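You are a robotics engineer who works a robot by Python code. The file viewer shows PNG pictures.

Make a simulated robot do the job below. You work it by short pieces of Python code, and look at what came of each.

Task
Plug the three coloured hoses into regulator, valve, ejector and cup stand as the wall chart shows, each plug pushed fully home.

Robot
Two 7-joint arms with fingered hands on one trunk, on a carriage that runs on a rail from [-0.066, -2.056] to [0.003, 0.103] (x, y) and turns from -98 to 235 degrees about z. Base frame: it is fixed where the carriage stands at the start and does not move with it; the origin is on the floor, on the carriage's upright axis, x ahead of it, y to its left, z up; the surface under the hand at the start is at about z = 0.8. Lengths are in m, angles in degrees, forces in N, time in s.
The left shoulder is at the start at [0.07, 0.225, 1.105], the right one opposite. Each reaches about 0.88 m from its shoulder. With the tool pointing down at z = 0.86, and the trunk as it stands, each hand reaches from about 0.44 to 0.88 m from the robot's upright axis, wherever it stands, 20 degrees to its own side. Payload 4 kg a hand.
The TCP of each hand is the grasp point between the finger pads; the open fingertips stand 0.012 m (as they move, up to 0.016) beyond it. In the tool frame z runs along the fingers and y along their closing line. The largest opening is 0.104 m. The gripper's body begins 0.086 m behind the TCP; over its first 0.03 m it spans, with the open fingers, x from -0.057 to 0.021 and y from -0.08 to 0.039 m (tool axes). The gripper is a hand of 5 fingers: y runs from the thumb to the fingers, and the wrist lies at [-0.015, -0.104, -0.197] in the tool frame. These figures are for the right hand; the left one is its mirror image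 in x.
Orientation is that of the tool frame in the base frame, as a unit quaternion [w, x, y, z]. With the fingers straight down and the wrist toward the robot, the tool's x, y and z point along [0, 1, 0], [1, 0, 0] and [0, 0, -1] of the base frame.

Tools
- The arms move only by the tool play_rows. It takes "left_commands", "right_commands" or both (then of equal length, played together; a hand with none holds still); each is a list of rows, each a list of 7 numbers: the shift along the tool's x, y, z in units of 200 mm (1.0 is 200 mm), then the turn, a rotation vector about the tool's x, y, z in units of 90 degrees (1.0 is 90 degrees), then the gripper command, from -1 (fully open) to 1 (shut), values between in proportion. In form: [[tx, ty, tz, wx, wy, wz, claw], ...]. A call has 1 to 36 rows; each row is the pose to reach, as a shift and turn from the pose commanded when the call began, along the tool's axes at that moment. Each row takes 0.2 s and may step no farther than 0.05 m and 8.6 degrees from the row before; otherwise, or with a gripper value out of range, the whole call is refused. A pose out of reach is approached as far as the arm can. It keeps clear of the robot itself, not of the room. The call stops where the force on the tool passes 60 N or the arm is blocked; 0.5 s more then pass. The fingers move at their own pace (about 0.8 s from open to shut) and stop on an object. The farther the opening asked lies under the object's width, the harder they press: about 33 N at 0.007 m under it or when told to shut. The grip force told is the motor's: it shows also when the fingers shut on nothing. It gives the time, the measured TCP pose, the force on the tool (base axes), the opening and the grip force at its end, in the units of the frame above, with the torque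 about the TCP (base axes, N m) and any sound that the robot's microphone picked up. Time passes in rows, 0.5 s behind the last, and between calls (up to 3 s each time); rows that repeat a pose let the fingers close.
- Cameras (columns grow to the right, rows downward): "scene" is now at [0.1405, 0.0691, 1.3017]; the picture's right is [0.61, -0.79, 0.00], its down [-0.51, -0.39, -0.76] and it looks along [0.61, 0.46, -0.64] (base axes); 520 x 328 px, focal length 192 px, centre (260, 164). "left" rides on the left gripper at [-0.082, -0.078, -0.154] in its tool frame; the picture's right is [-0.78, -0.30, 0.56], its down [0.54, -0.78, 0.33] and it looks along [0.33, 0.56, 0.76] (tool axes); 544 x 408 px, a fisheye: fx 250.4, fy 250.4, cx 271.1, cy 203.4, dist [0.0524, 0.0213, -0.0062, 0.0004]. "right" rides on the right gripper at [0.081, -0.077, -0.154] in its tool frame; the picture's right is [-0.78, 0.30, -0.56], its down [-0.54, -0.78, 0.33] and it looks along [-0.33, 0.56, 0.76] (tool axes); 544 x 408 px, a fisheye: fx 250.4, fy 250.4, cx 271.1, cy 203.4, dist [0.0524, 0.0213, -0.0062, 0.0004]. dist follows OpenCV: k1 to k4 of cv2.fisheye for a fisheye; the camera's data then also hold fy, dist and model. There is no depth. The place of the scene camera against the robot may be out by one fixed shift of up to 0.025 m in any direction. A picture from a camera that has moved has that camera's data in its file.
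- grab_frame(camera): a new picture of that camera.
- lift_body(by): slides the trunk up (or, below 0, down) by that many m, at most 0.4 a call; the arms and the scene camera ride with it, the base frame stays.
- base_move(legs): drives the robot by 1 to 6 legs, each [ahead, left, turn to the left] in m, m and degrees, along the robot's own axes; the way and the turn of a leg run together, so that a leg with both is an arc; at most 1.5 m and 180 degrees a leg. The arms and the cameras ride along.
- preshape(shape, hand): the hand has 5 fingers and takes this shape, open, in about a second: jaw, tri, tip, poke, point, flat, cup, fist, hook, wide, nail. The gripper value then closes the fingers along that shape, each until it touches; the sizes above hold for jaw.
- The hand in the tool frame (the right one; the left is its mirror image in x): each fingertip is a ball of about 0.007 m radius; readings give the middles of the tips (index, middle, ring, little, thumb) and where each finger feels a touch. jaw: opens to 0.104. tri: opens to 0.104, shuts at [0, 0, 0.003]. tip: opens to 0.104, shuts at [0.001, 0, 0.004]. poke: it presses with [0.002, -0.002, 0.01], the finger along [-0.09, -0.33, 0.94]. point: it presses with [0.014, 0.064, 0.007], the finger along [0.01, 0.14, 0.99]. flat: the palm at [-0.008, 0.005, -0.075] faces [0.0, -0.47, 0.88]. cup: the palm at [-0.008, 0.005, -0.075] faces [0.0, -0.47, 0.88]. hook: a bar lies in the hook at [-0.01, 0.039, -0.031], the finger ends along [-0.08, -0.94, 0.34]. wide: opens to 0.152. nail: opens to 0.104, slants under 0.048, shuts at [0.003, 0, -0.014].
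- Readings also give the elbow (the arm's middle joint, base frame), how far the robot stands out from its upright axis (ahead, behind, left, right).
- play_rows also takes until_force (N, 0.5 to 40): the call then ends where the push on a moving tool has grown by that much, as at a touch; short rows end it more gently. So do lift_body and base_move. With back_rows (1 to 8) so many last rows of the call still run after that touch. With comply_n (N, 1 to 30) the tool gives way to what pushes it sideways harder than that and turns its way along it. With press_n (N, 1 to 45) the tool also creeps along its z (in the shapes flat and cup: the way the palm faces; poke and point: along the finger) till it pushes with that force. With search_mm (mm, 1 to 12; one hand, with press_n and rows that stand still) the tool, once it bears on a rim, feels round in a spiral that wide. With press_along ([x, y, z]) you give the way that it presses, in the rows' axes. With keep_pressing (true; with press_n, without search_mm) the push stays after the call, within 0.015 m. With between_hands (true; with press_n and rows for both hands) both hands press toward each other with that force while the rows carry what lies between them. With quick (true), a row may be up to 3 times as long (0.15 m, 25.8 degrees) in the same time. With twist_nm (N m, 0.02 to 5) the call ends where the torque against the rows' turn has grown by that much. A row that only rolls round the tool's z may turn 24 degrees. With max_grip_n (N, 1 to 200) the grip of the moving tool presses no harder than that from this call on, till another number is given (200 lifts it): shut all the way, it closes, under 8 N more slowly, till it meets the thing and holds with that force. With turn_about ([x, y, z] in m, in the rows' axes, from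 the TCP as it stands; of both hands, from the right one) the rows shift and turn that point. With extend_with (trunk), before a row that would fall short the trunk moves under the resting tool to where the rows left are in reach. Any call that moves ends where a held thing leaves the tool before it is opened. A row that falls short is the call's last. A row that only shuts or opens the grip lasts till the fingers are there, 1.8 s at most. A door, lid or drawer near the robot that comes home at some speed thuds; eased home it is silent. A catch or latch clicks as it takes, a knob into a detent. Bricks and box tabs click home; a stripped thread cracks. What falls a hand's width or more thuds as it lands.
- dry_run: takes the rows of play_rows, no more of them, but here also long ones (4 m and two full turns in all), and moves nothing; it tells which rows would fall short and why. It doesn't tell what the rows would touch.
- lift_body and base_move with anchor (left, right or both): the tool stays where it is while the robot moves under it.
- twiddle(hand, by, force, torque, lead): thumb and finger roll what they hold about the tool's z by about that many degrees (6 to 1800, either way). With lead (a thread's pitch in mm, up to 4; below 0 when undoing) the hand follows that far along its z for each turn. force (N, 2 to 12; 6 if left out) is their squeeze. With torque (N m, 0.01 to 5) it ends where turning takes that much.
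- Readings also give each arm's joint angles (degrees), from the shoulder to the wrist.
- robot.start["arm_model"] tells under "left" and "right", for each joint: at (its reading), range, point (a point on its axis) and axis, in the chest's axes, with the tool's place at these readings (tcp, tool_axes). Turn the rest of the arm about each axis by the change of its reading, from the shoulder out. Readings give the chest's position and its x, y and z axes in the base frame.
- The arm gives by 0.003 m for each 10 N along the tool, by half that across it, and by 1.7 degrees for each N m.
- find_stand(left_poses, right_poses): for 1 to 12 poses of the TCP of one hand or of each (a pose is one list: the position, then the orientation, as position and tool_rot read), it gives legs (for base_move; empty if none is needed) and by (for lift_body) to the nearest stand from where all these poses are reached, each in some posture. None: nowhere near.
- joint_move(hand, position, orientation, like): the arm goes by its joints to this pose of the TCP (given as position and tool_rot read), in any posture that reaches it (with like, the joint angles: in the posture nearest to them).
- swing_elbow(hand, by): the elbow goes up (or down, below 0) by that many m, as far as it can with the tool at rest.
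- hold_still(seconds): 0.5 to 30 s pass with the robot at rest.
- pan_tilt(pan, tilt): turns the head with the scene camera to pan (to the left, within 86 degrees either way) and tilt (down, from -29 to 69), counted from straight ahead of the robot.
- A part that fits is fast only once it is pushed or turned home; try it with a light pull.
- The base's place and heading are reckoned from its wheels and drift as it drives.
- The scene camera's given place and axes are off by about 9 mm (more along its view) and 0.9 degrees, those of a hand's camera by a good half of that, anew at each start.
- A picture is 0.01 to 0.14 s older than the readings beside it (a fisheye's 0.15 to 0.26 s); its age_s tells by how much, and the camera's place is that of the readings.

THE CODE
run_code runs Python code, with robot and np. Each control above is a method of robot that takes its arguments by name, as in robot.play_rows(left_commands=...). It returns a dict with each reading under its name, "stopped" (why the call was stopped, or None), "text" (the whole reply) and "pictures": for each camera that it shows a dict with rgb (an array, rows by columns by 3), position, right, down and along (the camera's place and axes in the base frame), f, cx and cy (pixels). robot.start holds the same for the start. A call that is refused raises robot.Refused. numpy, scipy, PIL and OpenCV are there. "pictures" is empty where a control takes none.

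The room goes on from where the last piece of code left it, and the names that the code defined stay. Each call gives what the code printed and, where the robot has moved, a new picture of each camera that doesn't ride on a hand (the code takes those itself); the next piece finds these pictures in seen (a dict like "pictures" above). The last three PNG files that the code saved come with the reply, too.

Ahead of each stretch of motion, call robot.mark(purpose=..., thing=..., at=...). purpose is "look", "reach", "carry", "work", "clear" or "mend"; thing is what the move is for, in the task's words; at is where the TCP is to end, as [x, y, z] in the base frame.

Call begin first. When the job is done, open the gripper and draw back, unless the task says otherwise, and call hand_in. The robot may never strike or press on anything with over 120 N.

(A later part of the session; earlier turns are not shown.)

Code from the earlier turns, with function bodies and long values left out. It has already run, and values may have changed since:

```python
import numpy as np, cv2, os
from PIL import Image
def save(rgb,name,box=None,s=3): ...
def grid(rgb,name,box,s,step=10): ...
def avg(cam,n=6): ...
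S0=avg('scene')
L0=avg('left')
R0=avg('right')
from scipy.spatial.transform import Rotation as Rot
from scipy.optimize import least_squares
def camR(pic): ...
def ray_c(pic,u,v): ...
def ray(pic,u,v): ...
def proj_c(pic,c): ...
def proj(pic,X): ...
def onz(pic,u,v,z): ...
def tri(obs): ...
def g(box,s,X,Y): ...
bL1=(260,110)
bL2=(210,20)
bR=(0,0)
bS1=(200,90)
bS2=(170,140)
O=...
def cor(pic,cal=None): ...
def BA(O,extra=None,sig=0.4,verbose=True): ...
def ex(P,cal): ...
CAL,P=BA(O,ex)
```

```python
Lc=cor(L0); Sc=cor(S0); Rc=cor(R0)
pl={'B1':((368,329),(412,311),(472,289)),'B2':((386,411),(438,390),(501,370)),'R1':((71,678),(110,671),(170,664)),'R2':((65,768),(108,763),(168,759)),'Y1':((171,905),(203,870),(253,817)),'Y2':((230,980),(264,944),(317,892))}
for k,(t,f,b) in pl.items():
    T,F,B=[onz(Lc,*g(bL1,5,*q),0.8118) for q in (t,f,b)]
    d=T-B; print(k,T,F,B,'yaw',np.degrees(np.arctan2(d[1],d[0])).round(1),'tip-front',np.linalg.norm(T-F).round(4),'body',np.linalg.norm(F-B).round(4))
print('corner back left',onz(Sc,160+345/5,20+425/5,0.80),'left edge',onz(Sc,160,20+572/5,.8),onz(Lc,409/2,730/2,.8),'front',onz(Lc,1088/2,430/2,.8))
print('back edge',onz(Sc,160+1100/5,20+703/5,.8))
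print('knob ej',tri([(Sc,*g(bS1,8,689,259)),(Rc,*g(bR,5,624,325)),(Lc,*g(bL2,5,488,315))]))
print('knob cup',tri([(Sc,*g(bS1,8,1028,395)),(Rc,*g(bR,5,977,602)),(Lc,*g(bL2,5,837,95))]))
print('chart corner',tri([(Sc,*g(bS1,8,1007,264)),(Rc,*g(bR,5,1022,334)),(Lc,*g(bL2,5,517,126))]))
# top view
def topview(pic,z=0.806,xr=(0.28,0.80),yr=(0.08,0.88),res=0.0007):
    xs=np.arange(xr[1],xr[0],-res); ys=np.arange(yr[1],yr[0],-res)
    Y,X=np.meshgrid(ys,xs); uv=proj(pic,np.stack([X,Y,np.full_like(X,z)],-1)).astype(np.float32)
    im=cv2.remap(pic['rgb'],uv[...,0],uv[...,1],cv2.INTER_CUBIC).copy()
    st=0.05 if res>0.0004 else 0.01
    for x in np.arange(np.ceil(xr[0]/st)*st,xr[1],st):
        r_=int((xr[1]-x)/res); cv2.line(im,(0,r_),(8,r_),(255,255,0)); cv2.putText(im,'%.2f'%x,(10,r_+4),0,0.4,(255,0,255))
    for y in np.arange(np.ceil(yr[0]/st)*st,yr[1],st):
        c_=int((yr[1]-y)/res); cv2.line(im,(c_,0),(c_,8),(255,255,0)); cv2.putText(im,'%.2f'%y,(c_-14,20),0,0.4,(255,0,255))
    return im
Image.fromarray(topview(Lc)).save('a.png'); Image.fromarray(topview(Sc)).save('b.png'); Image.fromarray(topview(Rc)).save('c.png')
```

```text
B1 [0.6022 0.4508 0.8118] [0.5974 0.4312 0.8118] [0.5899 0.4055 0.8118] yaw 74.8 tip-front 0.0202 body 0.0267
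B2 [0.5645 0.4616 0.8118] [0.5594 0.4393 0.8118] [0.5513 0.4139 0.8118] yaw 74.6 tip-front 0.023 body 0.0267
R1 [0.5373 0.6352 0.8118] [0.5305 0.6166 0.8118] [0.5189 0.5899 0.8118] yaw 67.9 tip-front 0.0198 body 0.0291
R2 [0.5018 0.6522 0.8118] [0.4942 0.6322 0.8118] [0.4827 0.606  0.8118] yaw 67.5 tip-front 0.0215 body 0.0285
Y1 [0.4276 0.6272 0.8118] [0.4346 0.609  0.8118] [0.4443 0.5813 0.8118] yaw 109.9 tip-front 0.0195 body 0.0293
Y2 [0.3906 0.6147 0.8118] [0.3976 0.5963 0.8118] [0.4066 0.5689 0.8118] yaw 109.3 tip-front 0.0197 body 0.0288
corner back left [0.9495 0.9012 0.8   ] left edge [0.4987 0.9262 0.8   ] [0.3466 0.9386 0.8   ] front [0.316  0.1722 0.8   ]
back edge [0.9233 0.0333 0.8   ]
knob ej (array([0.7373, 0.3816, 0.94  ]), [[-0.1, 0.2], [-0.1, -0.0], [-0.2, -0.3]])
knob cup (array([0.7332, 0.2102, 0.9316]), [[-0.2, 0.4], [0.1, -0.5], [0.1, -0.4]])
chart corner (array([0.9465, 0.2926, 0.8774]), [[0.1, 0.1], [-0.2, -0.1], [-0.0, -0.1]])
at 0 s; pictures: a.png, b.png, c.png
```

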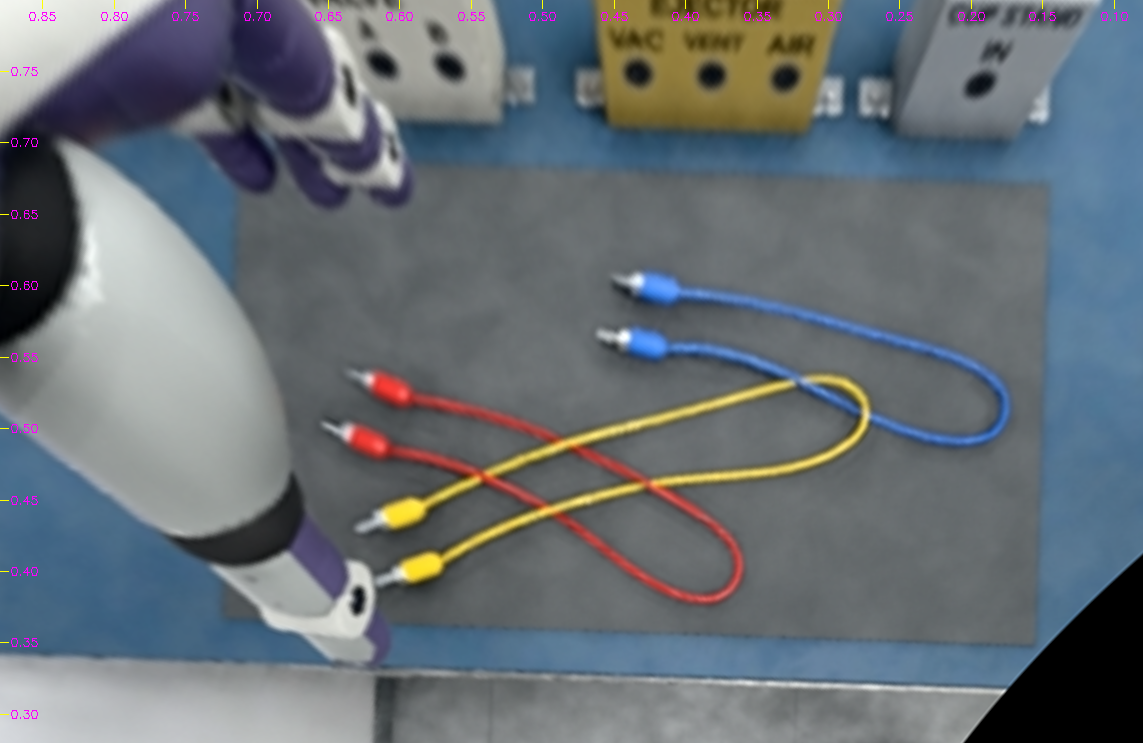

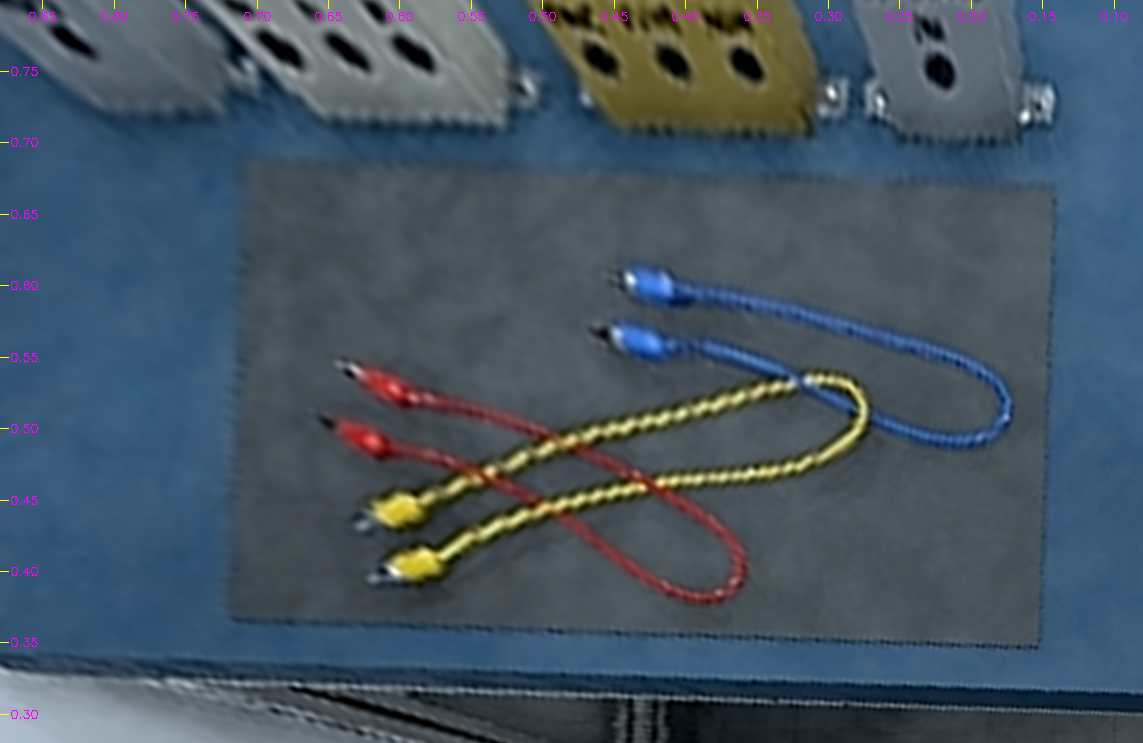

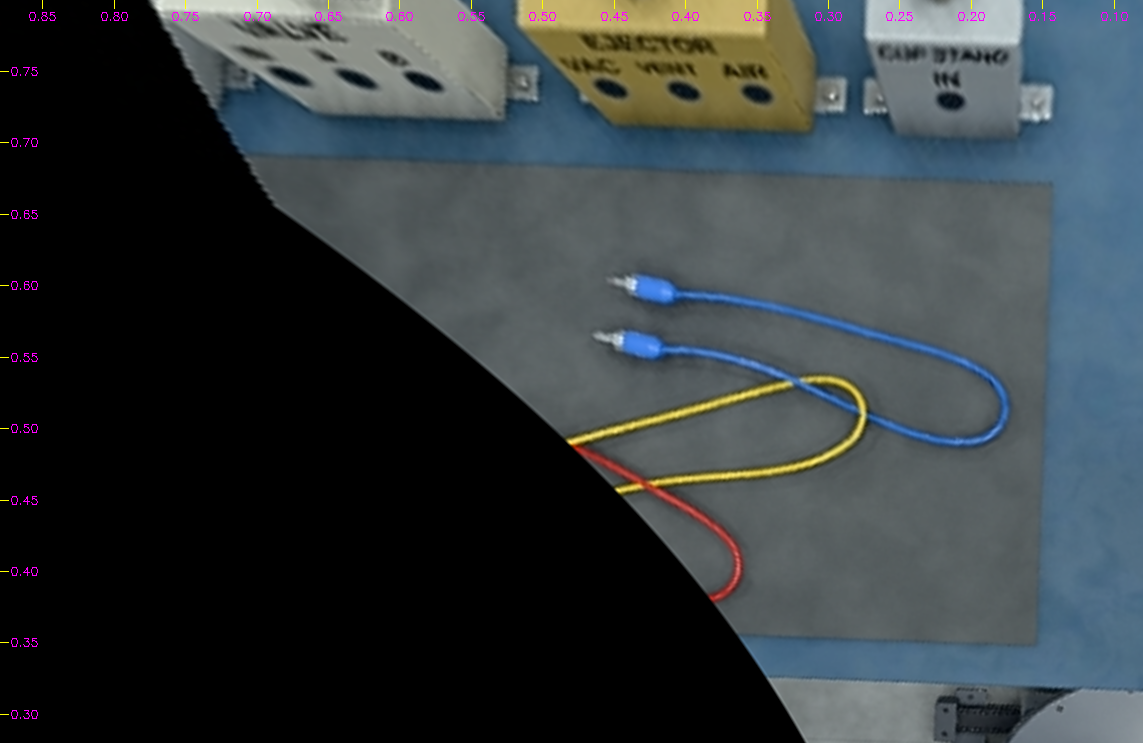

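```python
AM=robot.start['arm_model']
def mk(h):
    m=AM[h]; ax=np.array(m['axis']); ax/=np.linalg.norm(ax,axis=1)[:,None]
    T=np.array(m['tool_axes']).T; U,_,Vt=np.linalg.svd(T)
    return dict(at=np.radians(m['at']),rng=np.radians(m['range']),pt=np.array(m['point']),ax=ax,tcp=np.array(m['tcp']),R=U@Vt)
ARM={h:mk(h) for h in ('left','right')}
def rod(a,t):
    K=np.array([[0,-a[2],a[1]],[a[2],0,-a[0]],[-a[1],a[0],0]]); return np.eye(3)+np.sin(t)*K+(1-np.cos(t))*K@K
def fk(h,q):
    m=ARM[h]; Rm=np.eye(3); t=np.zeros(3); pts=[]; axs=[]
    for i in range(7):
        pts.append(Rm@m['pt'][i]+t); axs.append(Rm@m['ax'][i])
        Ri=rod(m['ax'][i],q[i]-m['at'][i]); t=t+Rm@(m['pt'][i]-Ri@m['pt'][i]); Rm=Rm@Ri
    return Rm@m['tcp']+t,Rm@m['R'],np.array(pts),np.array(axs)
def Rz(d): return rod(np.array([0,0,1.]),np.radians(d))
def ik(h,pos,Rm,stand,q0,it=60,center=0.05):
    # stand=(x,y,heading,chest z)
    Bm=Rz(stand[2]); p_=Bm.T@(np.array(pos)-[stand[0],stand[1],stand[3]]); Rt=Bm.T@Rm
    m=ARM[h]; q=np.array(q0,float); mid=m['rng'].mean(1); half=np.diff(m['rng'],axis=1)[:,0]/2
    for k in range(it):
        t,Rr,pts,axs=fk(h,q); e=np.concatenate([p_-t,0.3*Rot.from_matrix(Rt@Rr.T).as_rotvec()])
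        J=np.vstack([np.cross(axs,t-pts).T,0.3*axs.T]); Ji=J.T@np.linalg.inv(J@J.T+1e-4*np.eye(6))
        u=(q-mid)/half; dq=Ji@e+((np.eye(7)-Ji@J)@(-center*u**3*6) if k<it-8 else 0)
        n=np.abs(dq).max(); dq*=min(1,0.3/max(n,1e-9)); q=np.clip(q+dq,m['rng'][:,0],m['rng'][:,1])
    t,Rr,pts,axs=fk(h,q); err=np.linalg.norm(p_-t)+0.3*np.linalg.norm(Rot.from_matrix(Rt@Rr.T).as_rotvec())
    marg=np.degrees(np.minimum(q-m['rng'][:,0],m['rng'][:,1]-q).min())
    return q,err,marg,pts@Bm.T+[stand[0],stand[1],stand[3]]
def graspR(h,yaw,tilt,roll=0):
    d=np.array([np.cos(np.radians(yaw)),np.sin(np.radians(yaw)),0]); dn=np.array([0,0,-1.]); a=np.radians(tilt)
    z=np.cos(a)*dn+np.sin(a)*d; f=np.cos(a)*d-np.sin(a)*dn
    x=f if h=='right' else -f; M=np.array([x,np.cross(z,x),z]).T
    return rod(d,np.radians(roll))@M
rs=np.random.RandomState(0)
def best(h,pos,Rm,stand,n=6):
    out=[]
    for i in range(n):
        m=ARM[h]; q0=m['at'] if i==0 else rs.uniform(m['rng'][:,0],m['rng'][:,1])*0.8
        q,e,mg,pts=ik(h,pos,Rm,stand,q0)
        if e<0.002: out.append((mg,q,pts))
    out.sort(key=lambda a:-a[0]); return out
PL={'B1':((0.594,0.419),74.8),'B2':((0.556,0.427),74.6),'R1':((0.525,0.604),68),'R2':((0.489,0.619),67.5),'Y1':((0.439,0.596),110),'Y2':((0.402,0.583),109.3)}
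PORT={k:P[k].copy() for k in ['vIN','vB','eVAC','eAIR','cup']}; PORT['reg']=np.array([0.7276,0.7759,0.8407])
for stand in [(0.003,0.1,0,1.105),(0.003,0.1,-20,1.15),(0.003,0.1,-20,1.22)]:
    print(stand)
    for k,(xy,yaw) in PL.items():
        o=best('left',[*xy,0.815],graspR('left',yaw,20),stand,8)
        print(k,[(round(a[0]),np.degrees(a[1]).round().astype(int).tolist()) for a in o[:1]],len(o))
    for k,pp in PORT.items():
        o=best('left',pp-[0.018,0,0],graspR('left',-2,20),stand,8)
        print(k,[(round(a[0]),np.degrees(a[1]).round().astype(int).tolist()) for a in o[:1]],len(o))
```

```text
(0.003, 0.1, 0, 1.105)
B1 [(0, [63, -21, 49, 52, -90, -115, 141])] 2
B2 [(5, [92, 29, -116, 67, -81, 110, 26])] 4
R1 [(12, [56, -11, 52, 73, -90, -100, 110])] 4
R2 [(11, [53, -12, 53, 82, -90, -98, 104])] 5
Y1 [(14, [87, -9, 106, 73, 50, 91, -32])] 5
Y2 [(9, [91, -14, 111, 85, 47, 84, -35])] 5
vIN [(33, [54, 10, 27, 59, -39, -76, 63])] 6
vB [(22, [55, 37, -40, 70, 14, -93, 105])] 4
eVAC [(30, [93, 35, -110, 76, -124, 85, -39])] 4
eAIR [(14, [45, -9, -3, 75, -44, -100, 87])] 5
cup [(23, [95, 6, -115, 65, -110, 92, -25])] 6
reg [(16, [74, 27, 42, 18, -54, -54, 64])] 5
(0.003, 0.1, -20, 1.15)
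B1 [(11, [59, -12, 69, 74, -98, -103, 130])] 4
B2 [(7, [56, -16, 69, 85, -98, -101, 124])] 5
R1 [(26, [80, 3, 106, 85, 56, 60, -68])] 7
R2 [(25, [-41, 114, -10, 92, -84, 77, 12])] 8
Y1 [(25, [-41, 110, -10, 83, -59, 85, 32])] 7
Y2 [(32, [84, 9, 111, 93, 55, 75, -45])] 6
vIN [(40, [46, 17, 60, 74, -44, -69, 47])] 6
vB [(31, [29, 73, -36, 85, 34, -84, 124])] 7
eVAC [(17, [26, 16, 19, 92, -31, -98, 81])] 4
eAIR [(17, [33, -6, 25, 93, -53, -92, 76])] 4
cup [(20, [92, 38, -116, 86, -117, 95, -12])] 3
reg [(41, [46, 42, 55, 43, -32, -60, 51])] 5
(0.003, 0.1, -20, 1.22)
B1 [(12, [70, -11, 99, 66, 63, 83, -38])] 4
B2 [(13, [71, 59, -102, 78, -93, 102, 32])] 6
R1 [(26, [47, 3, 77, 78, -86, -85, 111])] 7
R2 [(27, [72, 4, 111, 85, 64, 54, -70])] 7
Y1 [(18, [38, 83, -72, 76, -83, 97, 37])] 4
Y2 [(32, [73, 9, 113, 86, 64, 77, -43])] 7
vIN [(49, [23, 70, -34, 67, 33, -66, 118])] 7
vB [(37, [25, 18, 36, 78, -29, -78, 73])] 7
eVAC [(30, [25, 8, 27, 86, -38, -85, 81])] 4
eAIR [(23, [26, 0, 19, 87, -45, -90, 88])] 4
cup [(24, [83, 35, -115, 80, -121, 91, -11])] 3
reg [(29, [47, 42, 65, 31, -43, -47, 55])] 6
at 0 s; pictures: none, as the robot has not moved
```

```python
qp=np.radians([47,3,77,78,-86,-85,111]); qi=np.radians([25,18,36,78,-29,-78,73])
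for hd in (-15,-25,-35):
  for cz in (1.105,1.16,1.22):
    stand=(0.003,0.1,hd,cz); s=''
    for k,(xy,yaw) in PL.items():
        q,e,mg,pts=ik('left',[*xy,0.815],graspR('left',yaw,13),stand,qp,it=80); s+=' %s:%3d%s'%(k,mg,'' if e<0.002 else '!')
    for k,pp in PORT.items():
        q,e,mg,pts=ik('left',pp-[0.018,0,-0.004],graspR('left',-2,13),stand,qi,it=80); s+=' %s:%3d%s'%(k,mg,'' if e<0.002 else '!')
    print(hd,cz,s)
def quat(Rm):
    q=Rot.from_matrix(Rm).as_quat(); return [float(q[3]),float(q[0]),float(q[1]),float(q[2])]
def q2R(q): return Rot.from_quat([q[1],q[2],q[3],q[0]]).as_matrix()
poses=[[*xy,0.815]+quat(graspR('left',yaw,13)) for xy,yaw in PL.values()]+[list(map(float,pp-[0.018,0,-0.004]))+quat(graspR('left',-2,13)) for pp in PORT.values()]
print(robot.find_stand(left_poses=poses)['text'])
```

```text
-15 1.105  B1:  7 B2:  5 R1: 22 R2: 23 Y1: 12 Y2: 16 vIN: 37 vB: 26 eVAC: 17 eAIR: 13 cup:  7 reg: 31
-15 1.16  B1: 10 B2:  6 R1: 24 R2: 23 Y1: 14 Y2: 18 vIN: 39 vB: 28 eVAC: 20 eAIR: 15 cup: 10 reg: 24
-15 1.22  B1: 12 B2:  8 R1: 25 R2: 23 Y1: 16 Y2: 20 vIN: 41 vB: 31 eVAC: 23 eAIR: 18 cup: 12 reg:  9!
-25 1.105  B1: 12 B2: 12 R1: 27 R2: 31 Y1: 15 Y2: 20 vIN: 43 vB: 31 eVAC: 19 eAIR: 14 cup:  8 reg: 38
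-25 1.16  B1: 15 B2: 13 R1: 28 R2: 32 Y1: 17 Y2: 21 vIN: 44 vB: 32 eVAC: 21 eAIR: 16 cup: 10 reg: 33
-25 1.22  B1: 17 B2: 14 R1: 29 R2: 32 Y1: 18 Y2: 22 vIN: 46 vB: 34 eVAC: 23 eAIR: 18 cup: 13 reg: 19
-35 1.105  B1: 17 B2: 21 R1: 31 R2: 35 Y1: 18 Y2: 23 vIN: 45 vB: 40 eVAC: 24 eAIR: 16 cup: 10 reg: 39
-35 1.16  B1: 19 B2: 22 R1: 31 R2: 35 Y1: 19 Y2: 24 vIN: 44 vB: 39 eVAC: 24 eAIR: 17 cup: 11 reg: 33
-35 1.22  B1: 20 B2: 23 R1: 31 R2: 34 Y1: 19 Y2: 24 vIN: 45 vB: 40 eVAC: 25 eAIR: 19 cup: 13 reg: 21
legs: [[0.0033, 0.1034, 0.0], [0.0, 0.0, -30.0]]
by: -0.1
at 0 s; pictures: scene
```

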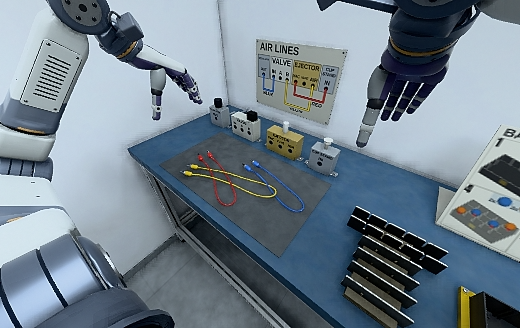

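```python
robot.mark(purpose='reach',thing='yellow hose plug',at=[0.58,0.336,1.098])
r=robot.base_move(legs=[[0.0032,0.1,0.0],[0.0,0.0,-30.0]])
print(r['text'])
def shot(cam,n=5):
    q=avg(cam,n); q['cam']=cam; return q
L1=shot('left'); S1=shot('scene'); R1=shot('right')
save(L1['rgb'],'l.png',None,2); save(R1['rgb'],'r.png',None,2)
```

```text
clock: 2.8
left_position: [0.5858, 0.3322, 1.0984]
left_tool_rot: [0.0, 0.868, 0.496, -0.001]
left_force: [-0.6, -0.2, 0.4]
left_wrist_torque: [-0.01, 0.0, 0.03]
left_opening: 0.1034
left_gripper_force: 0.1
left_shape: jaw
left_fingertips: [[-0.0058, 0.0576, 0.003], [0.0116, 0.0589, 0.0036], [0.0283, 0.06, -0.0001], [0.042, 0.0575, -0.0184], [-0.0004, -0.0593, 0.0024]]
left_joint angles: [-9.8, 79.6, 57.0, 112.4, 87.1, -101.7, 13.8]
left_elbow: [0.3526, 0.5505, 1.0577]
right_position: [0.4728, -0.0735, 1.1363]
right_tool_rot: [0.0, 0.868, 0.497, 0.0]
right_force: [-0.4, 0.1, -0.2]
right_wrist_torque: [-0.04, 0.02, 0.01]
right_opening: 0.1036
right_gripper_force: 0.1
right_shape: jaw
right_fingertips: [[0.0056, 0.0578, 0.0035], [-0.0111, 0.0583, 0.004], [-0.0276, 0.0592, 0.0001], [-0.0426, 0.0572, -0.0185], [-0.0001, -0.0588, 0.0018]]
right_joint angles: [117.3, 6.3, -80.4, 91.0, -99.6, 98.6, -96.8]
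right_elbow: [0.1999, -0.2948, 1.2633]
trunk travel left (down, up): [-0.6, 0.34]
robot x, y, heading: [0.0047, 0.1012, -30.6]
stands out: [1.249, 0.228, 0.625, 2.15]
chest position: [0.004, 0.1044, 1.1045]
chest axes: [[0.8622, -0.5066, 0.0003], [0.5066, 0.8622, -0.0006], [0.0001, 0.0006, 1.0]]
head pan, tilt: [37.4, 40.1]
at 3 s; pictures: scene, l.png, r.png
```

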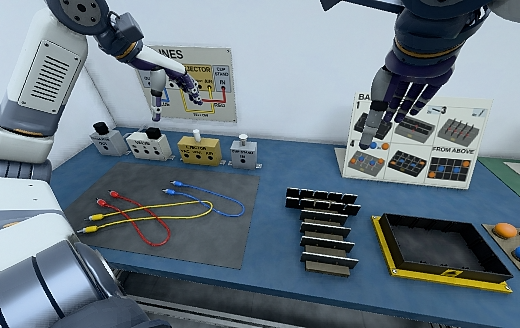

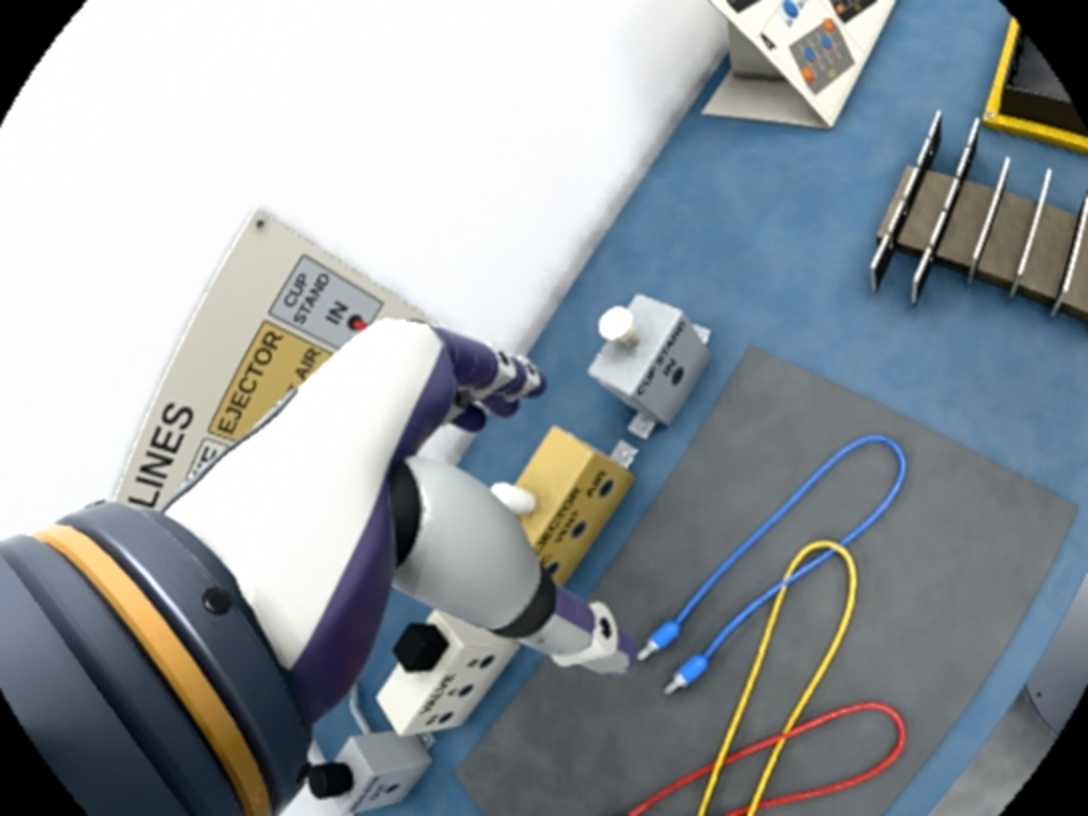

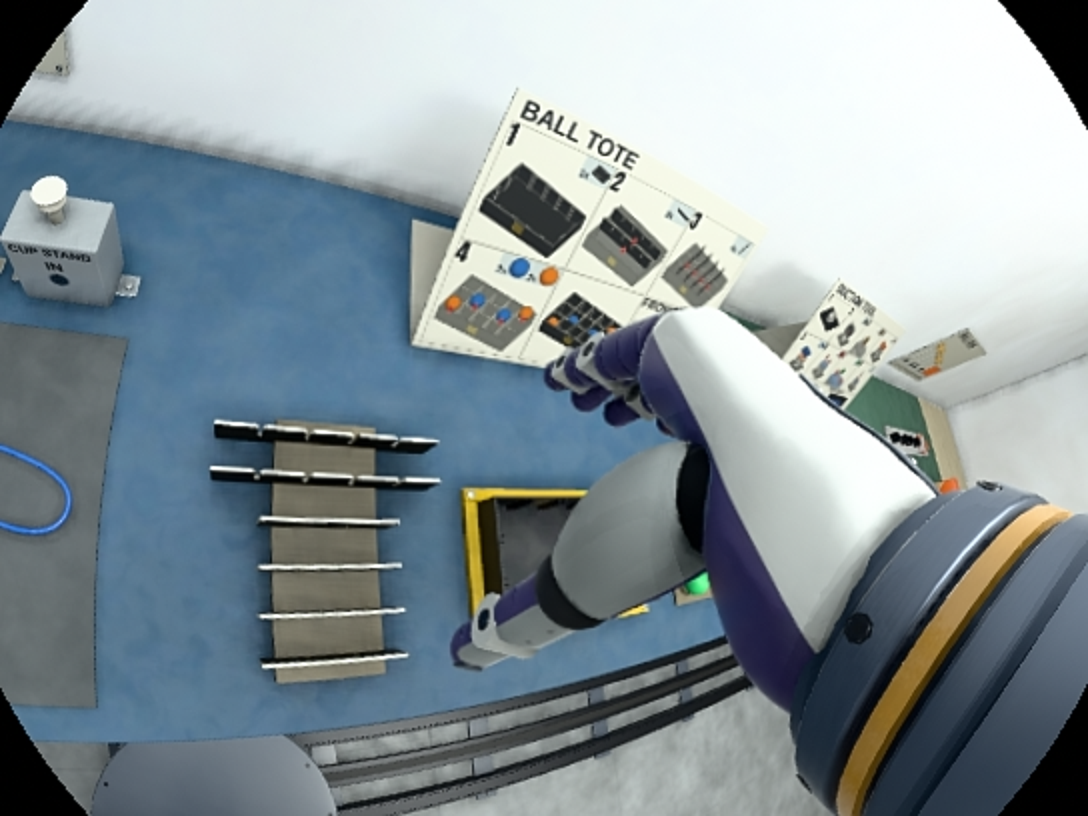

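```python
from scipy.spatial.transform import Slerp
ST={}
def upd(r):
    ST['r']=r; ST['p']=np.array(r['left_position']); ST['R']=q2R(r['left_tool_rot']); return r
def ytr(Rm):
    # yaw of plug direction, tilt, roll for left hand
    y=Rm[:,1]; d=np.cross(y,[0,0,1.]); d/=np.linalg.norm(d)
    yaw=np.degrees(np.arctan2(d[1],d[0])); tilt=np.degrees(np.arcsin(np.clip(Rm[:,2]@d,-1,1))); roll=np.degrees(np.arcsin(y[2]))
    return np.array([yaw,tilt,roll])
def show(r):
    print('t',r['clock'],'stopped',r['stopped'],'p',np.array(r['left_position']),'ytr',ytr(q2R(r['left_tool_rot'])).round(2),'F',r['left_force'],'T',r['left_wrist_torque'],'open',r['left_opening'],'grip',r['left_gripper_force'])
    print('  tips',r['left_fingertips'],'q',r['left_joint angles'],'chest',r['chest position'])
    known=('clock','left_','right_','trunk','robot x','stands','chest','head')
    for ln in r['text'].split('\n'):
        if not ln.startswith(known) or 'touch' in ln or 'mean' in ln: print('  >>',ln)
def claw(op): return float(np.clip(1-2*op/0.104,-1,1))
def torows(poses,base=None):
    p0,R0_=base or (ST['p'],ST['R']); rows=[]
    for p_,R_,c in poses:
        rows.append([*map(float,R0_.T@(p_-p0)/0.2),*map(float,Rot.from_matrix(R0_.T@R_).as_rotvec()/(np.pi/2)),float(c)])
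    return rows
from scipy.interpolate import PchipInterpolator
def path(wps,step=0.04,dstep=8.0,ease=True):
    # wps: list of (x,y,z,yaw,tilt,roll,claw); smooth curve through them
    W=np.array(wps,float); seg=np.maximum(np.linalg.norm(np.diff(W[:,:3],axis=0),axis=1)/step,np.linalg.norm(np.diff(W[:,3:6],axis=0),axis=1)/dstep)
    s=np.concatenate([[0],np.cumsum(np.maximum(seg,1e-3))]); f=PchipInterpolator(s,W) if len(W)>2 else (lambda t: W[0]+np.outer(t/s[-1],W[1]-W[0]))
    t=np.linspace(0,s[-1],600); D=f(t)
    c=np.concatenate([[0],np.cumsum(np.maximum(np.linalg.norm(np.diff(D[:,:3],axis=0),axis=1)/step,np.linalg.norm(np.diff(D[:,3:6],axis=0),axis=1)/dstep)+1e-9)])
    n=max(1,int(np.ceil(c[-1]+(0.9 if ease else 0)))); w=np.ones(n)
    if ease and n>2: w[0]=0.6; w[-1]=0.5
    u=np.cumsum(w)/w.sum()*c[-1]; D=f(np.interp(u,c,t))
    return [(d[:3],graspR('left',*d[3:6]),d[6]) for d in D]
robot.mark(purpose='reach',thing='yellow hose plug',at=[0.402,0.583,0.815])
r=upd(robot.preshape(shape='tri',hand='left')); show(r); print(r['left_tool_rot'])
cur=[*ST['p'],*ytr(ST['R']),-1]
mid=[0.52,0.49,0.965,0,10,0,claw(0.045)]; end=[0.402,0.583,0.865,109.3,13,0,claw(0.028)]
ps=path([cur,mid,end]); print(len(ps))
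print(robot.dry_run(left_commands=torows(path([cur,mid])))['text'])
def fake(p_,R_,tmpl=L1):
    q=dict(tmpl); q['position']=p_+R_@CAMP; M=R_@CAMR; q['right'],q['down'],q['along']=M.T; return q
r0=robot.start; Rt=q2R(r0['left_tool_rot']); CAMP=Rt.T@(L0['position']-np.array(r0['left_position'])); CAMR=Rt.T@camR(L0); print(CAMP,CAMR)
fp=fake(np.array(mid[:3]),graspR('left',*mid[3:6]))
for k in PORT: print(k,proj(fp,PORT[k]).round())
for k in PL: print(k,proj(fp,np.array([*PL[k][0],0.812])).round())
save(shot('left')['rgb'],'l.png',None,2)
```

```text
t 3.6 stopped None p [0.585  0.3306 1.0987] ytr [-120.51    0.1    -0.06] F [-0.3, 0.0, -0.5] T [0.0, -0.01, 0.02] open 0.1022 grip 0.1
  tips [[-0.0092, 0.0586, 0.0027], [0.0091, 0.059, 0.0035], [0.0241, -0.0073, -0.0517], [0.0366, -0.0092, -0.0557], [-0.0004, -0.0593, 0.0024]] q [-9.8, 79.5, 57.0, 112.5, 87.1, -101.7, 13.8] chest [0.0032, 0.1022, 1.1046]
[0.0, 0.868, 0.496, -0.001]
30
left hand would fall short: row 14, 15, 16, 17 (row 14: joint 1, 6 at its end (1 is at the shoulder); short by 0.013 m and 8.0 degrees; another posture of the arm reaches the last pose; with extend_with the robot looks for a place from which the rows are in reach)
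left fingertips at the last pose, as now bent (base frame): [[0.53, 0.549, 0.964], [0.512, 0.55, 0.96], [0.487, 0.483, 1.011], [0.475, 0.482, 1.013], [0.521, 0.432, 0.963]]
[-0.0819 -0.0785 -0.1544] [[-0.7748  0.5374  0.3331]
 [-0.2975 -0.7747  0.558 ]
 [ 0.5579  0.3332  0.7601]]
vIN [394. 119.]
vB [429. 160.]
eVAC [486. 240.]
eAIR [529. 317.]
cup [570. 421.]
reg [351.  75.]
B1 [398. 306.]
B2 [366. 314.]
R1 [293. 209.]
R2 [270. 212.]
Y1 [246. 239.]
Y2 [229. 256.]
at 4 s; pictures: scene, l.png
```

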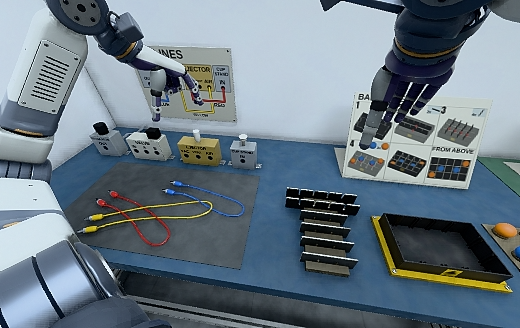

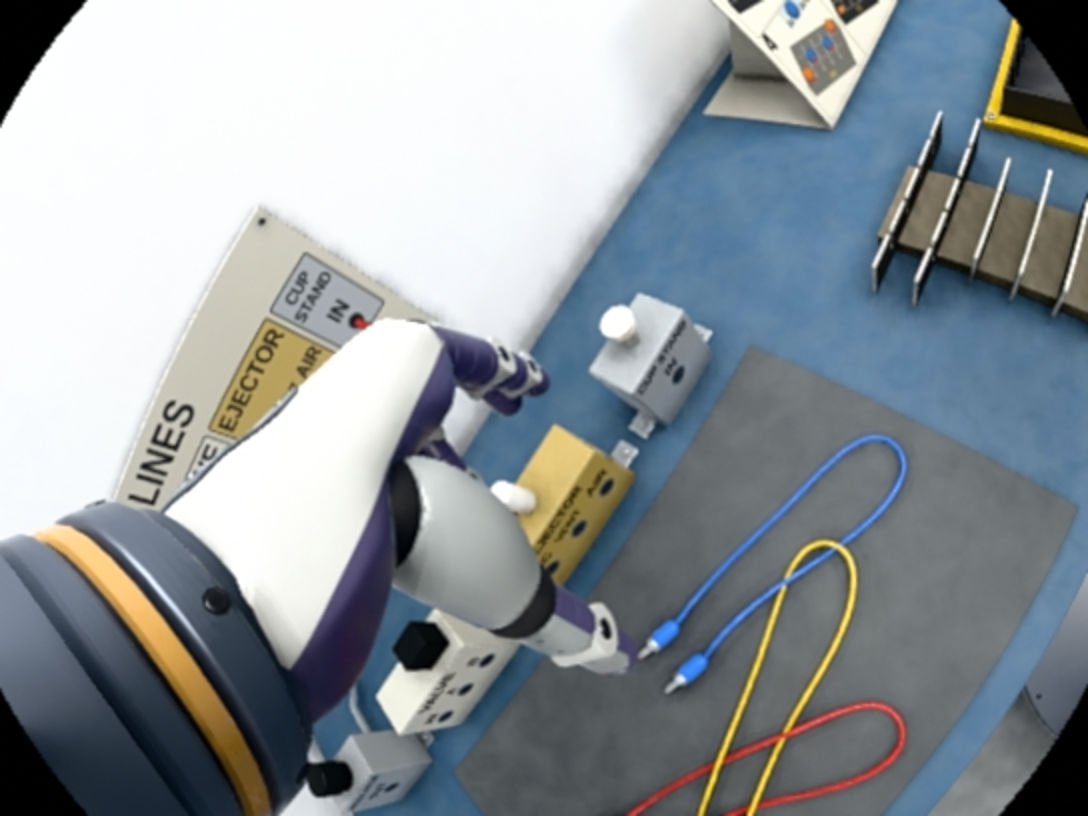

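```python
L1=shot('left'); S1=shot('scene'); R1=shot('right')
stand=(0.0035,0.1015,-30.5,1.1046)
qn=np.radians(ST['r']['left_joint angles'])
def world(q):
    t,Rr,pts,axs=fk('left',q); B=Rz(stand[2]); o=np.array([stand[0],stand[1],stand[3]]); return B@t+o,B@Rr,pts@B.T+o
print(world(qn)[0])
def family(pos,Rm,n=40):
    out=[]
    for i in range(n):
        m=ARM['left']; q0=rs.uniform(m['rng'][:,0],m['rng'][:,1])*0.8
        q,e,mg,pts=ik('left',pos,Rm,stand,q0,it=40,center=0.004)
        if e<0.002 and q[5]<0 and mg>4: out.append((np.degrees(q).round().astype(int).tolist(),round(mg),pts[3].round(2).tolist()))
    out.sort(key=lambda a:a[0][2]); return out
for nm,pos,Rm in [('mid',mid[:3],graspR('left',*mid[3:6])),('Y2',[0.402,0.583,0.815],graspR('left',109,13)),('cup',PORT['cup']-[0.018,0,0],graspR('left',-2,13))]:
    print(nm)
    for a in family(pos,Rm,60): print('  ',a)
```

```text
[0.5852 0.329  1.0977]
mid
   ([73, 116, -68, 129, 66, -109, 131], 6, [0.23, 0.59, 1.15])
   ([30, 132, -48, 129, 79, -80, 140], 15, [0.23, 0.53, 1.3])
   ([27, 134, -47, 129, 81, -77, 141], 13, [0.23, 0.52, 1.31])
   ([19, 140, -46, 129, 84, -69, 142], 7, [0.24, 0.49, 1.35])
   ([48, 12, 54, 129, -66, -109, 11], 6, [0.44, 0.21, 0.89])
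   ([48, 12, 54, 129, -66, -109, 11], 6, [0.44, 0.2, 0.89])
   ([49, 11, 55, 129, -67, -107, 11], 8, [0.44, 0.2, 0.9])
   ([58, 5, 59, 129, -72, -97, 7], 15, [0.45, 0.15, 0.94])
   ([67, 1, 64, 129, -77, -87, 4], 15, [0.46, 0.12, 0.98])
   ([65, 1, 64, 129, -76, -88, 4], 15, [0.46, 0.12, 0.97])
   ([82, -5, 74, 129, -83, -70, 1], 15, [0.46, 0.08, 1.06])
   ([91, -7, 80, 129, -87, -60, 0], 15, [0.46, 0.07, 1.12])
   ([97, -8, 84, 129, -89, -54, 0], 15, [0.45, 0.07, 1.15])
   ([100, -8, 86, 129, -91, -51, 0], 15, [0.45, 0.07, 1.17])
   ([140, -1, 113, 129, -148, -11, 41], 15, [0.38, 0.16, 1.36])
   ([141, -1, 114, 129, -153, -10, 45], 11, [0.37, 0.16, 1.36])
   ([141, -1, 114, 129, -151, -10, 43], 13, [0.38, 0.16, 1.36])
   ([148, 3, 118, 129, 155, -10, 95], 9, [0.36, 0.2, 1.39])
Y2
   ([80, 116, -103, 97, 100, -106, -146], 9, [0.22, 0.6, 1.12])
   ([32, 116, -79, 97, 118, -85, -154], 18, [0.28, 0.56, 1.22])
   ([15, 118, -71, 97, 125, -78, -158], 14, [0.31, 0.54, 1.24])
   ([7, 119, -68, 97, 129, -75, -161], 11, [0.32, 0.53, 1.25])
   ([-2, 121, -65, 97, 135, -71, -164], 8, [0.34, 0.51, 1.27])
   ([54, 21, 90, 97, -98, -108, 107], 7, [0.47, 0.26, 0.92])
   ([61, 22, 93, 97, -103, -102, 109], 13, [0.48, 0.25, 0.95])
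   ([63, 22, 94, 97, -105, -100, 109], 15, [0.49, 0.24, 0.96])
   ([78, 24, 102, 97, -117, -86, 115], 29, [0.51, 0.24, 1.04])
   ([90, 26, 107, 97, -128, -76, 121], 36, [0.52, 0.25, 1.1])
cup
   ([111, 50, -134, 94, 78, -93, 165], 7, [0.5, 0.36, 1.17])
   ([45, -16, 36, 94, -75, -97, 70], 7, [0.35, 0.06, 0.88])
at 4 s; pictures: none, as the robot has not moved
```

```python
def sweep(pos,Rm,q0,st=None,n=60):
    st=st or stand
    q,e,mg,pts=ik('left',pos,Rm,st,q0,it=80); out=[(q,e,mg,pts)]
    for sg in (1,-1):
        qq=q.copy(); prev=None
        for i in range(n):
            t,Rr,pp,axs=fk('left',qq); J=np.vstack([np.cross(axs,t-pp).T,axs.T]); nv=np.linalg.svd(J)[2][-1]
            nv=nv*(sg*np.sign(nv[2]) if prev is None else np.sign(nv@prev)); prev=nv
            qq,e,mg,pts=ik('left',pos,Rm,st,qq+nv*0.2,it=6,center=0)
            if e>0.002 or mg<1: break
            out.append((qq,e,mg,pts))
    return out
qB=np.radians([50,100,-80,100,-90,85,0])
def rep(nm,pos,Rm,st=None):
    o=sweep(pos,Rm,qB,st); o2=[a for a in o if a[1]<0.002]
    if not o2: print(nm,'none'); return
    b=max(o2,key=lambda a:a[2]); print(nm,len(o2),'marg',round(b[2]),np.degrees(b[0]).round().astype(int),'elbow',b[3][3].round(2),'q1 span',np.degrees([min(a[0][0] for a in o2),max(a[0][0] for a in o2)]).round()); return b[0]
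qmid=rep('mid',mid[:3],graspR('left',*mid[3:6]))
for k,(xy,yaw) in PL.items(): rep(k,[*xy,0.815],graspR('left',yaw,13))
for k,pp in PORT.items(): rep(k,pp-[0.018,0,-0.004],graspR('left',-2,13))
for s_ in np.linspace(0,1,11):
    t,Rr,pts=world(qn+(qmid-qn)*s_); print(t.round(2),'z',Rr[:,2].round(2),'elbow',pts[3].round(2),'wrist',pts[5].round(2))
```

```text
mid 10 marg 15 [  51  122  -56  129 -108   97  -44] elbow [0.22 0.58 1.22] q1 span [14. 85.]
B1 7 marg 9 [ 114   75 -138   84  -78  105   24] elbow [0.43 0.49 1.13] q1 span [ 72. 114.]
B2 9 marg 8 [ 118   82 -139   94  -82  107   29] elbow [0.4  0.52 1.12] q1 span [ 57. 118.]
R1 23 marg 33 [ -3 111 -45  89 -78  82  -1] elbow [0.36 0.53 1.21] q1 span [-59. 104.]
R2 22 marg 34 [ 12 113 -60  94 -81  81   0] elbow [0.33 0.54 1.22] q1 span [-56. 102.]
Y1 20 marg 32 [  7 115 -63  88 -51  82  19] elbow [0.33 0.54 1.23] q1 span [-61.  89.]
Y2 21 marg 31 [ 27 116 -77  97 -60  84  26] elbow [0.29 0.56 1.22] q1 span [-63.  91.]
vIN 36 marg 47 [  26  100  -51   76 -117   66  -63] elbow [0.34 0.55 1.15] q1 span [-63. 165.]
vB 26 marg 44 [  -1  103  -27   88 -116   71  -50] elbow [0.36 0.54 1.17] q1 span [-47. 137.]
eVAC 19 marg 22 [ 110   84 -124   97 -125   93  -42] elbow [0.39 0.52 1.11] q1 span [ 10. 125.]
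eAIR 12 marg 18 [ 108   72 -124   99 -118   97  -29] elbow [0.44 0.47 1.13] q1 span [ 46. 120.]
cup 8 marg 18 [ 107   52 -126   94 -105   97  -17] elbow [0.49 0.37 1.16] q1 span [ 78. 116.]
reg 28 marg 41 [  85   92 -104   43 -112   56  -93] elbow [0.36 0.55 1.1 ] q1 span [-63. 128.]
[0.59 0.33 1.1 ] z [-0.  0. -1.] elbow [0.35 0.55 1.06] wrist [0.5  0.39 1.29]
[0.67 0.31 1.15] z [ 0.44  0.13 -0.89] elbow [0.36 0.55 1.08] wrist [0.51 0.36 1.29]
[0.72 0.3  1.22] z [ 0.8   0.26 -0.54] elbow [0.36 0.54 1.11] wrist [0.51 0.32 1.29]
[0.73 0.25 1.3 ] z [ 0.97  0.24 -0.05] elbow [0.36 0.54 1.13] wrist [0.51 0.3  1.28]
[0.7  0.19 1.34] z [0.92 0.02 0.4 ] elbow [0.36 0.55 1.15] wrist [0.51 0.29 1.26]
[0.65 0.12 1.32] z [ 0.71 -0.36  0.61] elbow [0.34 0.55 1.17] wrist [0.51 0.29 1.25]
[0.61 0.09 1.24] z [ 0.48 -0.74  0.47] elbow [0.33 0.55 1.19] wrist [0.51 0.29 1.23]
[0.59 0.12 1.12] z [ 0.33 -0.94  0.06] elbow [0.31 0.56 1.2 ] wrist [0.5  0.31 1.22]
[0.58 0.21 1.02] z [ 0.27 -0.86 -0.45] elbow [0.28 0.57 1.21] wrist [0.5  0.33 1.2 ]
[0.56 0.35 0.97] z [ 0.24 -0.5  -0.83] elbow [0.25 0.57 1.22] wrist [0.49 0.36 1.18]
[0.52 0.49 0.96] z [ 0.17  0.   -0.98] elbow [0.22 0.58 1.22] wrist [0.47 0.39 1.16]
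at 4 s; pictures: none, as the robot has not moved
```

```python
def dev(qa,qb):
    T=np.array([world(qa+(qb-qa)*s_)[0] for s_ in np.linspace(0,1,21)]); a,b=T[0],T[-1]; d=b-a
    u=np.clip((T-a)@d/(d@d),0,1); return np.linalg.norm(T-a-np.outer(u,d),axis=1).max(),T
res=[]
for pos,yaw,tl in [((0.402,0.583,0.88),109,13),((0.45,0.56,0.93),70,13),((0.5,0.55,0.95),40,13),((0.55,0.55,0.97),10,13),((0.58,0.55,0.99),0,25),((0.55,0.55,1.0),30,30),((0.5,0.58,0.97),60,30)]:
    o=[a for a in sweep(pos,graspR('left',yaw,tl),qB) if a[1]<0.002 and a[2]>8]
    o=sorted([(dev(qn,a[0])[0],a) for a in o],key=lambda a:a[0])
    print(pos,yaw,tl,[(round(d,3),np.degrees(a[0]).round().astype(int).tolist()) for d,a in o[:2]+o[-1:]])
```

```text
(0.402, 0.583, 0.88) 109 13 [(np.float64(0.232), [6, 129, -66, 100, -45, 79, 15]), (np.float64(0.233), [14, 127, -68, 100, -50, 83, 19]), (np.float64(0.273), [-23, 138, -65, 100, -20, 66, -5])]
(0.45, 0.56, 0.93) 70 13 [(np.float64(0.238), [3, 138, -53, 111, -62, 77, -2]), (np.float64(0.244), [10, 134, -53, 111, -67, 83, 1]), (np.float64(0.27), [41, 121, -61, 111, -82, 106, 8])]
(0.5, 0.55, 0.95) 40 13 [(np.float64(0.253), [7, 139, -48, 116, -78, 74, -16]), (np.float64(0.26), [13, 134, -48, 116, -83, 81, -15]), (np.float64(0.287), [44, 120, -57, 116, -97, 106, -15])]
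(0.55, 0.55, 0.97) 10 13 [(np.float64(0.267), [16, 138, -50, 117, -94, 67, -38]), (np.float64(0.276), [23, 134, -50, 117, -98, 74, -39]), (np.float64(0.322), [72, 116, -69, 117, -117, 106, -49])]
(0.58, 0.55, 0.99) 0 25 [(np.float64(0.279), [28, 137, -55, 121, -109, 61, -36]), (np.float64(0.288), [35, 133, -56, 121, -112, 68, -38]), (np.float64(0.357), [104, 118, -87, 121, -133, 104, -61])]
(0.55, 0.55, 1.0) 30 30 [(np.float64(0.279), [19, 135, -45, 120, -99, 81, -8]), (np.float64(0.287), [26, 131, -46, 120, -103, 88, -10]), (np.float64(0.306), [49, 119, -53, 120, -113, 105, -15])]
(0.5, 0.58, 0.97) 60 30 [(np.float64(0.256), [7, 135, -46, 113, -83, 84, 10]), (np.float64(0.263), [14, 131, -47, 113, -87, 91, 10]), (np.float64(0.275), [29, 123, -50, 113, -94, 104, 10])]
at 4 s; pictures: none, as the robot has not moved
```

```python
from scipy.optimize import minimize
def legcost(qa,qb,n=9):
    W=[world(qa+(qb-qa)*s_) for s_ in np.linspace(0,1,n)]; T=np.array([w[0] for w in W])
    a,b=T[0],T[-1]; d=b-a; u=np.clip((T-a)@d/(d@d+1e-9),0,1); dv=np.linalg.norm(T-a-np.outer(u,d),axis=1).max()
    ln=np.linalg.norm(np.diff(T,axis=0),axis=1).sum()
    an=sum(np.arccos(np.clip((np.trace(W[i][1].T@W[i+1][1])-1)/2,-1,1)) for i in range(n-1))
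    sink=min(a[2],b[2])-T[:,2].min()
    return ln,an,dv,sink,T,W
def total(qi,qe):
    c=0
    for qa,qb in ((qn,qi),(qi,qe)):
        ln,an,dv,sink,T,W=legcost(qa,qb)
        c+=ln+0.1*an+20*max(0,dv-0.15)+20*max(0,sink-0.02)+0.05*np.abs(qb-qa).max()
        c+=10*np.maximum(0,0.2-T[:,1]).max()+10*np.maximum(0,T[:,0]-0.78).max()+10*max(0,1.02-min(w[2][3][2] for w in W))
    Ti=world(qi)[0]; c+=20*max(0,1.02-Ti[2])
    c+=5*max(0,np.radians(25)-abs(qi[5]))
    m=ARM['left']; c+=10*np.maximum(0,np.radians(12)-np.minimum(qi-m['rng'][:,0],m['rng'][:,1]-qi)).sum()
    return c
ends={'mid':qmid,'hov':np.radians([14,127,-68,100,-50,83,19])}
o=sweep((0.55,0.55,0.97),graspR('left',10,13),qB); ends['mid2']=min(o,key=lambda a:abs(np.degrees(a[0][0])-30))[0]
SOL={}
for k,qe in ends.items():
    bs=None
    for s_ in (0.35,0.65):
        rr=minimize(total,qn+(qe-qn)*s_,args=(qe,),method='Nelder-Mead',options=dict(maxfev=700,initial_simplex=np.vstack([qn+(qe-qn)*s_,qn+(qe-qn)*s_+0.3*np.eye(7)])))
        if bs is None or rr.fun<bs.fun: bs=rr
    SOL[k]=bs.x; print(k,round(bs.fun,3),np.degrees(bs.x).round(),np.degrees(qe).round(),world(bs.x)[0],[np.round(legcost(a,b)[:4],2) for a,b in ((qn,bs.x),(bs.x,qe))])
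```

```text
mid 1.341 [ -2. 135. -21. 125.  14. -25.  44.] [  51.  122.  -56.  129. -108.   97.  -44.] [0.7028 0.2662 1.02  ] [array([0.25, 1.59, 0.08, 0.  ]), array([0.41, 3.43, 0.1 , 0.02])]
hov 1.178 [ 16. 134. -30. 129.  49. -25.  53.] [ 14. 127. -68. 100. -50.  83.  19.] [0.6429 0.2957 1.0201] [array([0.24, 0.63, 0.1 , 0.  ]), array([0.46, 2.45, 0.07, 0.01])]
mid2 1.298 [  3. 135. -28. 132.   3. -39.  43.] [  30.  130.  -51.  117. -101.   81.  -40.] [0.6856 0.2981 1.0386] [array([0.21, 1.73, 0.07, 0.  ]), array([0.41, 3.27, 0.08, 0.02])]
at 4 s; pictures: none, as the robot has not moved
```

```python
qi=SOL['hov']; ti,Ri,_=world(qi)
hov=np.array([0.403,0.581,0.89]); Rh=graspR('left',109.3,13)
o=sweep(hov,Rh,qB); qe=min([a for a in o if a[1]<0.002],key=lambda a:abs(np.degrees(a[0][0])-20))[0]; print(np.degrees(qe).round())
for qa,qb in ((qn,qi),(qi,qe)):
    ln,an,dv,sink,T,W=legcost(qa,qb); print(ln,an,dv,sink)
    for w in W: print('  ',w[0].round(2),w[1][:,2].round(2),w[2][3].round(2))
robot.mark(purpose='reach',thing='yellow hose plug',at=hov.tolist())
r=upd(robot.joint_move(hand='left',position=ti.tolist(),orientation=quat(Ri),like=np.degrees(qi).tolist())); show(r)
L2=shot('left'); save(L2['rgb'],'a.png',None,2)
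if np.abs(np.array(r['left_joint angles'])-np.degrees(qi)).max()<25:
    r=upd(robot.joint_move(hand='left',position=hov.tolist(),orientation=quat(Rh),like=np.degrees(qe).tolist())); show(r)
    L3=shot('left'); save(L3['rgb'],'b.png',None,2)
```

```text
[ 23. 126. -69. 100. -54.  89.  23.]
0.24152759957685876 0.63215177227077 0.09538786924386478 0.0
   [0.59 0.33 1.1 ] [-0.  0. -1.] [0.35 0.55 1.06]
   [0.61 0.29 1.1 ] [ 0.1   0.06 -0.99] [0.36 0.55 1.1 ]
   [0.64 0.26 1.1 ] [ 0.2   0.12 -0.97] [0.37 0.54 1.13]
   [0.65 0.24 1.09] [ 0.3   0.16 -0.94] [0.36 0.54 1.17]
   [0.66 0.22 1.08] [ 0.37  0.2  -0.91] [0.35 0.53 1.21]
   [0.67 0.23 1.07] [ 0.43  0.22 -0.88] [0.34 0.53 1.24]
   [0.67 0.24 1.05] [ 0.46  0.24 -0.86] [0.32 0.52 1.28]
   [0.66 0.26 1.03] [ 0.46  0.25 -0.85] [0.3  0.51 1.3 ]
   [0.64 0.3  1.02] [ 0.44  0.25 -0.86] [0.27 0.5  1.33]
0.45094402415584145 2.4695856859404657 0.05881376216514934 0.00983381585058496
   [0.64 0.3  1.02] [ 0.44  0.25 -0.86] [0.27 0.5  1.33]
   [0.66 0.29 1.02] [ 0.57  0.18 -0.8 ] [0.27 0.51 1.32]
   [0.66 0.29 1.01] [ 0.65  0.09 -0.76] [0.27 0.51 1.32]
   [0.64 0.31 0.99] [ 0.66  0.01 -0.75] [0.27 0.52 1.31]
   [0.61 0.33 0.96] [ 0.62 -0.05 -0.78] [0.27 0.52 1.3 ]
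   [0.57 0.38 0.92] [ 0.52 -0.07 -0.85] [0.27 0.53 1.3 ]
   [0.52 0.44 0.89] [ 0.36 -0.03 -0.93] [0.27 0.53 1.29]
   [0.46 0.51 0.88] [ 0.16  0.07 -0.98] [0.27 0.54 1.28]
   [0.4  0.58 0.89] [-0.07  0.21 -0.97] [0.27 0.54 1.28]
t 6.8 stopped None p [0.6435 0.2951 1.0195] ytr [-130.79  -28.59   10.98] F [0.0, 1.5, 0.3] T [-0.01, 0.01, 0.0] open 0.1022 grip 0.1
  tips [[-0.0092, 0.0586, 0.0027], [0.0091, 0.059, 0.0035], [0.0246, -0.0072, -0.0547], [0.0363, -0.0076, -0.0625], [-0.0001, -0.0602, 0.0024]] q [16.4, 132.6, -29.8, 128.7, 50.9, -26.3, 51.0] chest [0.0034, 0.102, 1.1051]
t 10.0 stopped None p [0.4024 0.5808 0.8906] ytr [109.25  13.16  -0.09] F [0.0, -0.3, 0.3] T [0.0, 0.0, 0.0] open 0.1022 grip 0.0
  tips [[-0.0092, 0.0586, 0.0027], [0.0091, 0.059, 0.0035], [0.0246, -0.0072, -0.0547], [0.0363, -0.0076, -0.0625], [-0.0001, -0.0602, 0.0024]] q [21.4, 126.0, -68.4, 100.0, -53.6, 88.1, 22.1] chest [0.0032, 0.1022, 1.1042]
at 10 s; pictures: scene, a.png, b.png
```

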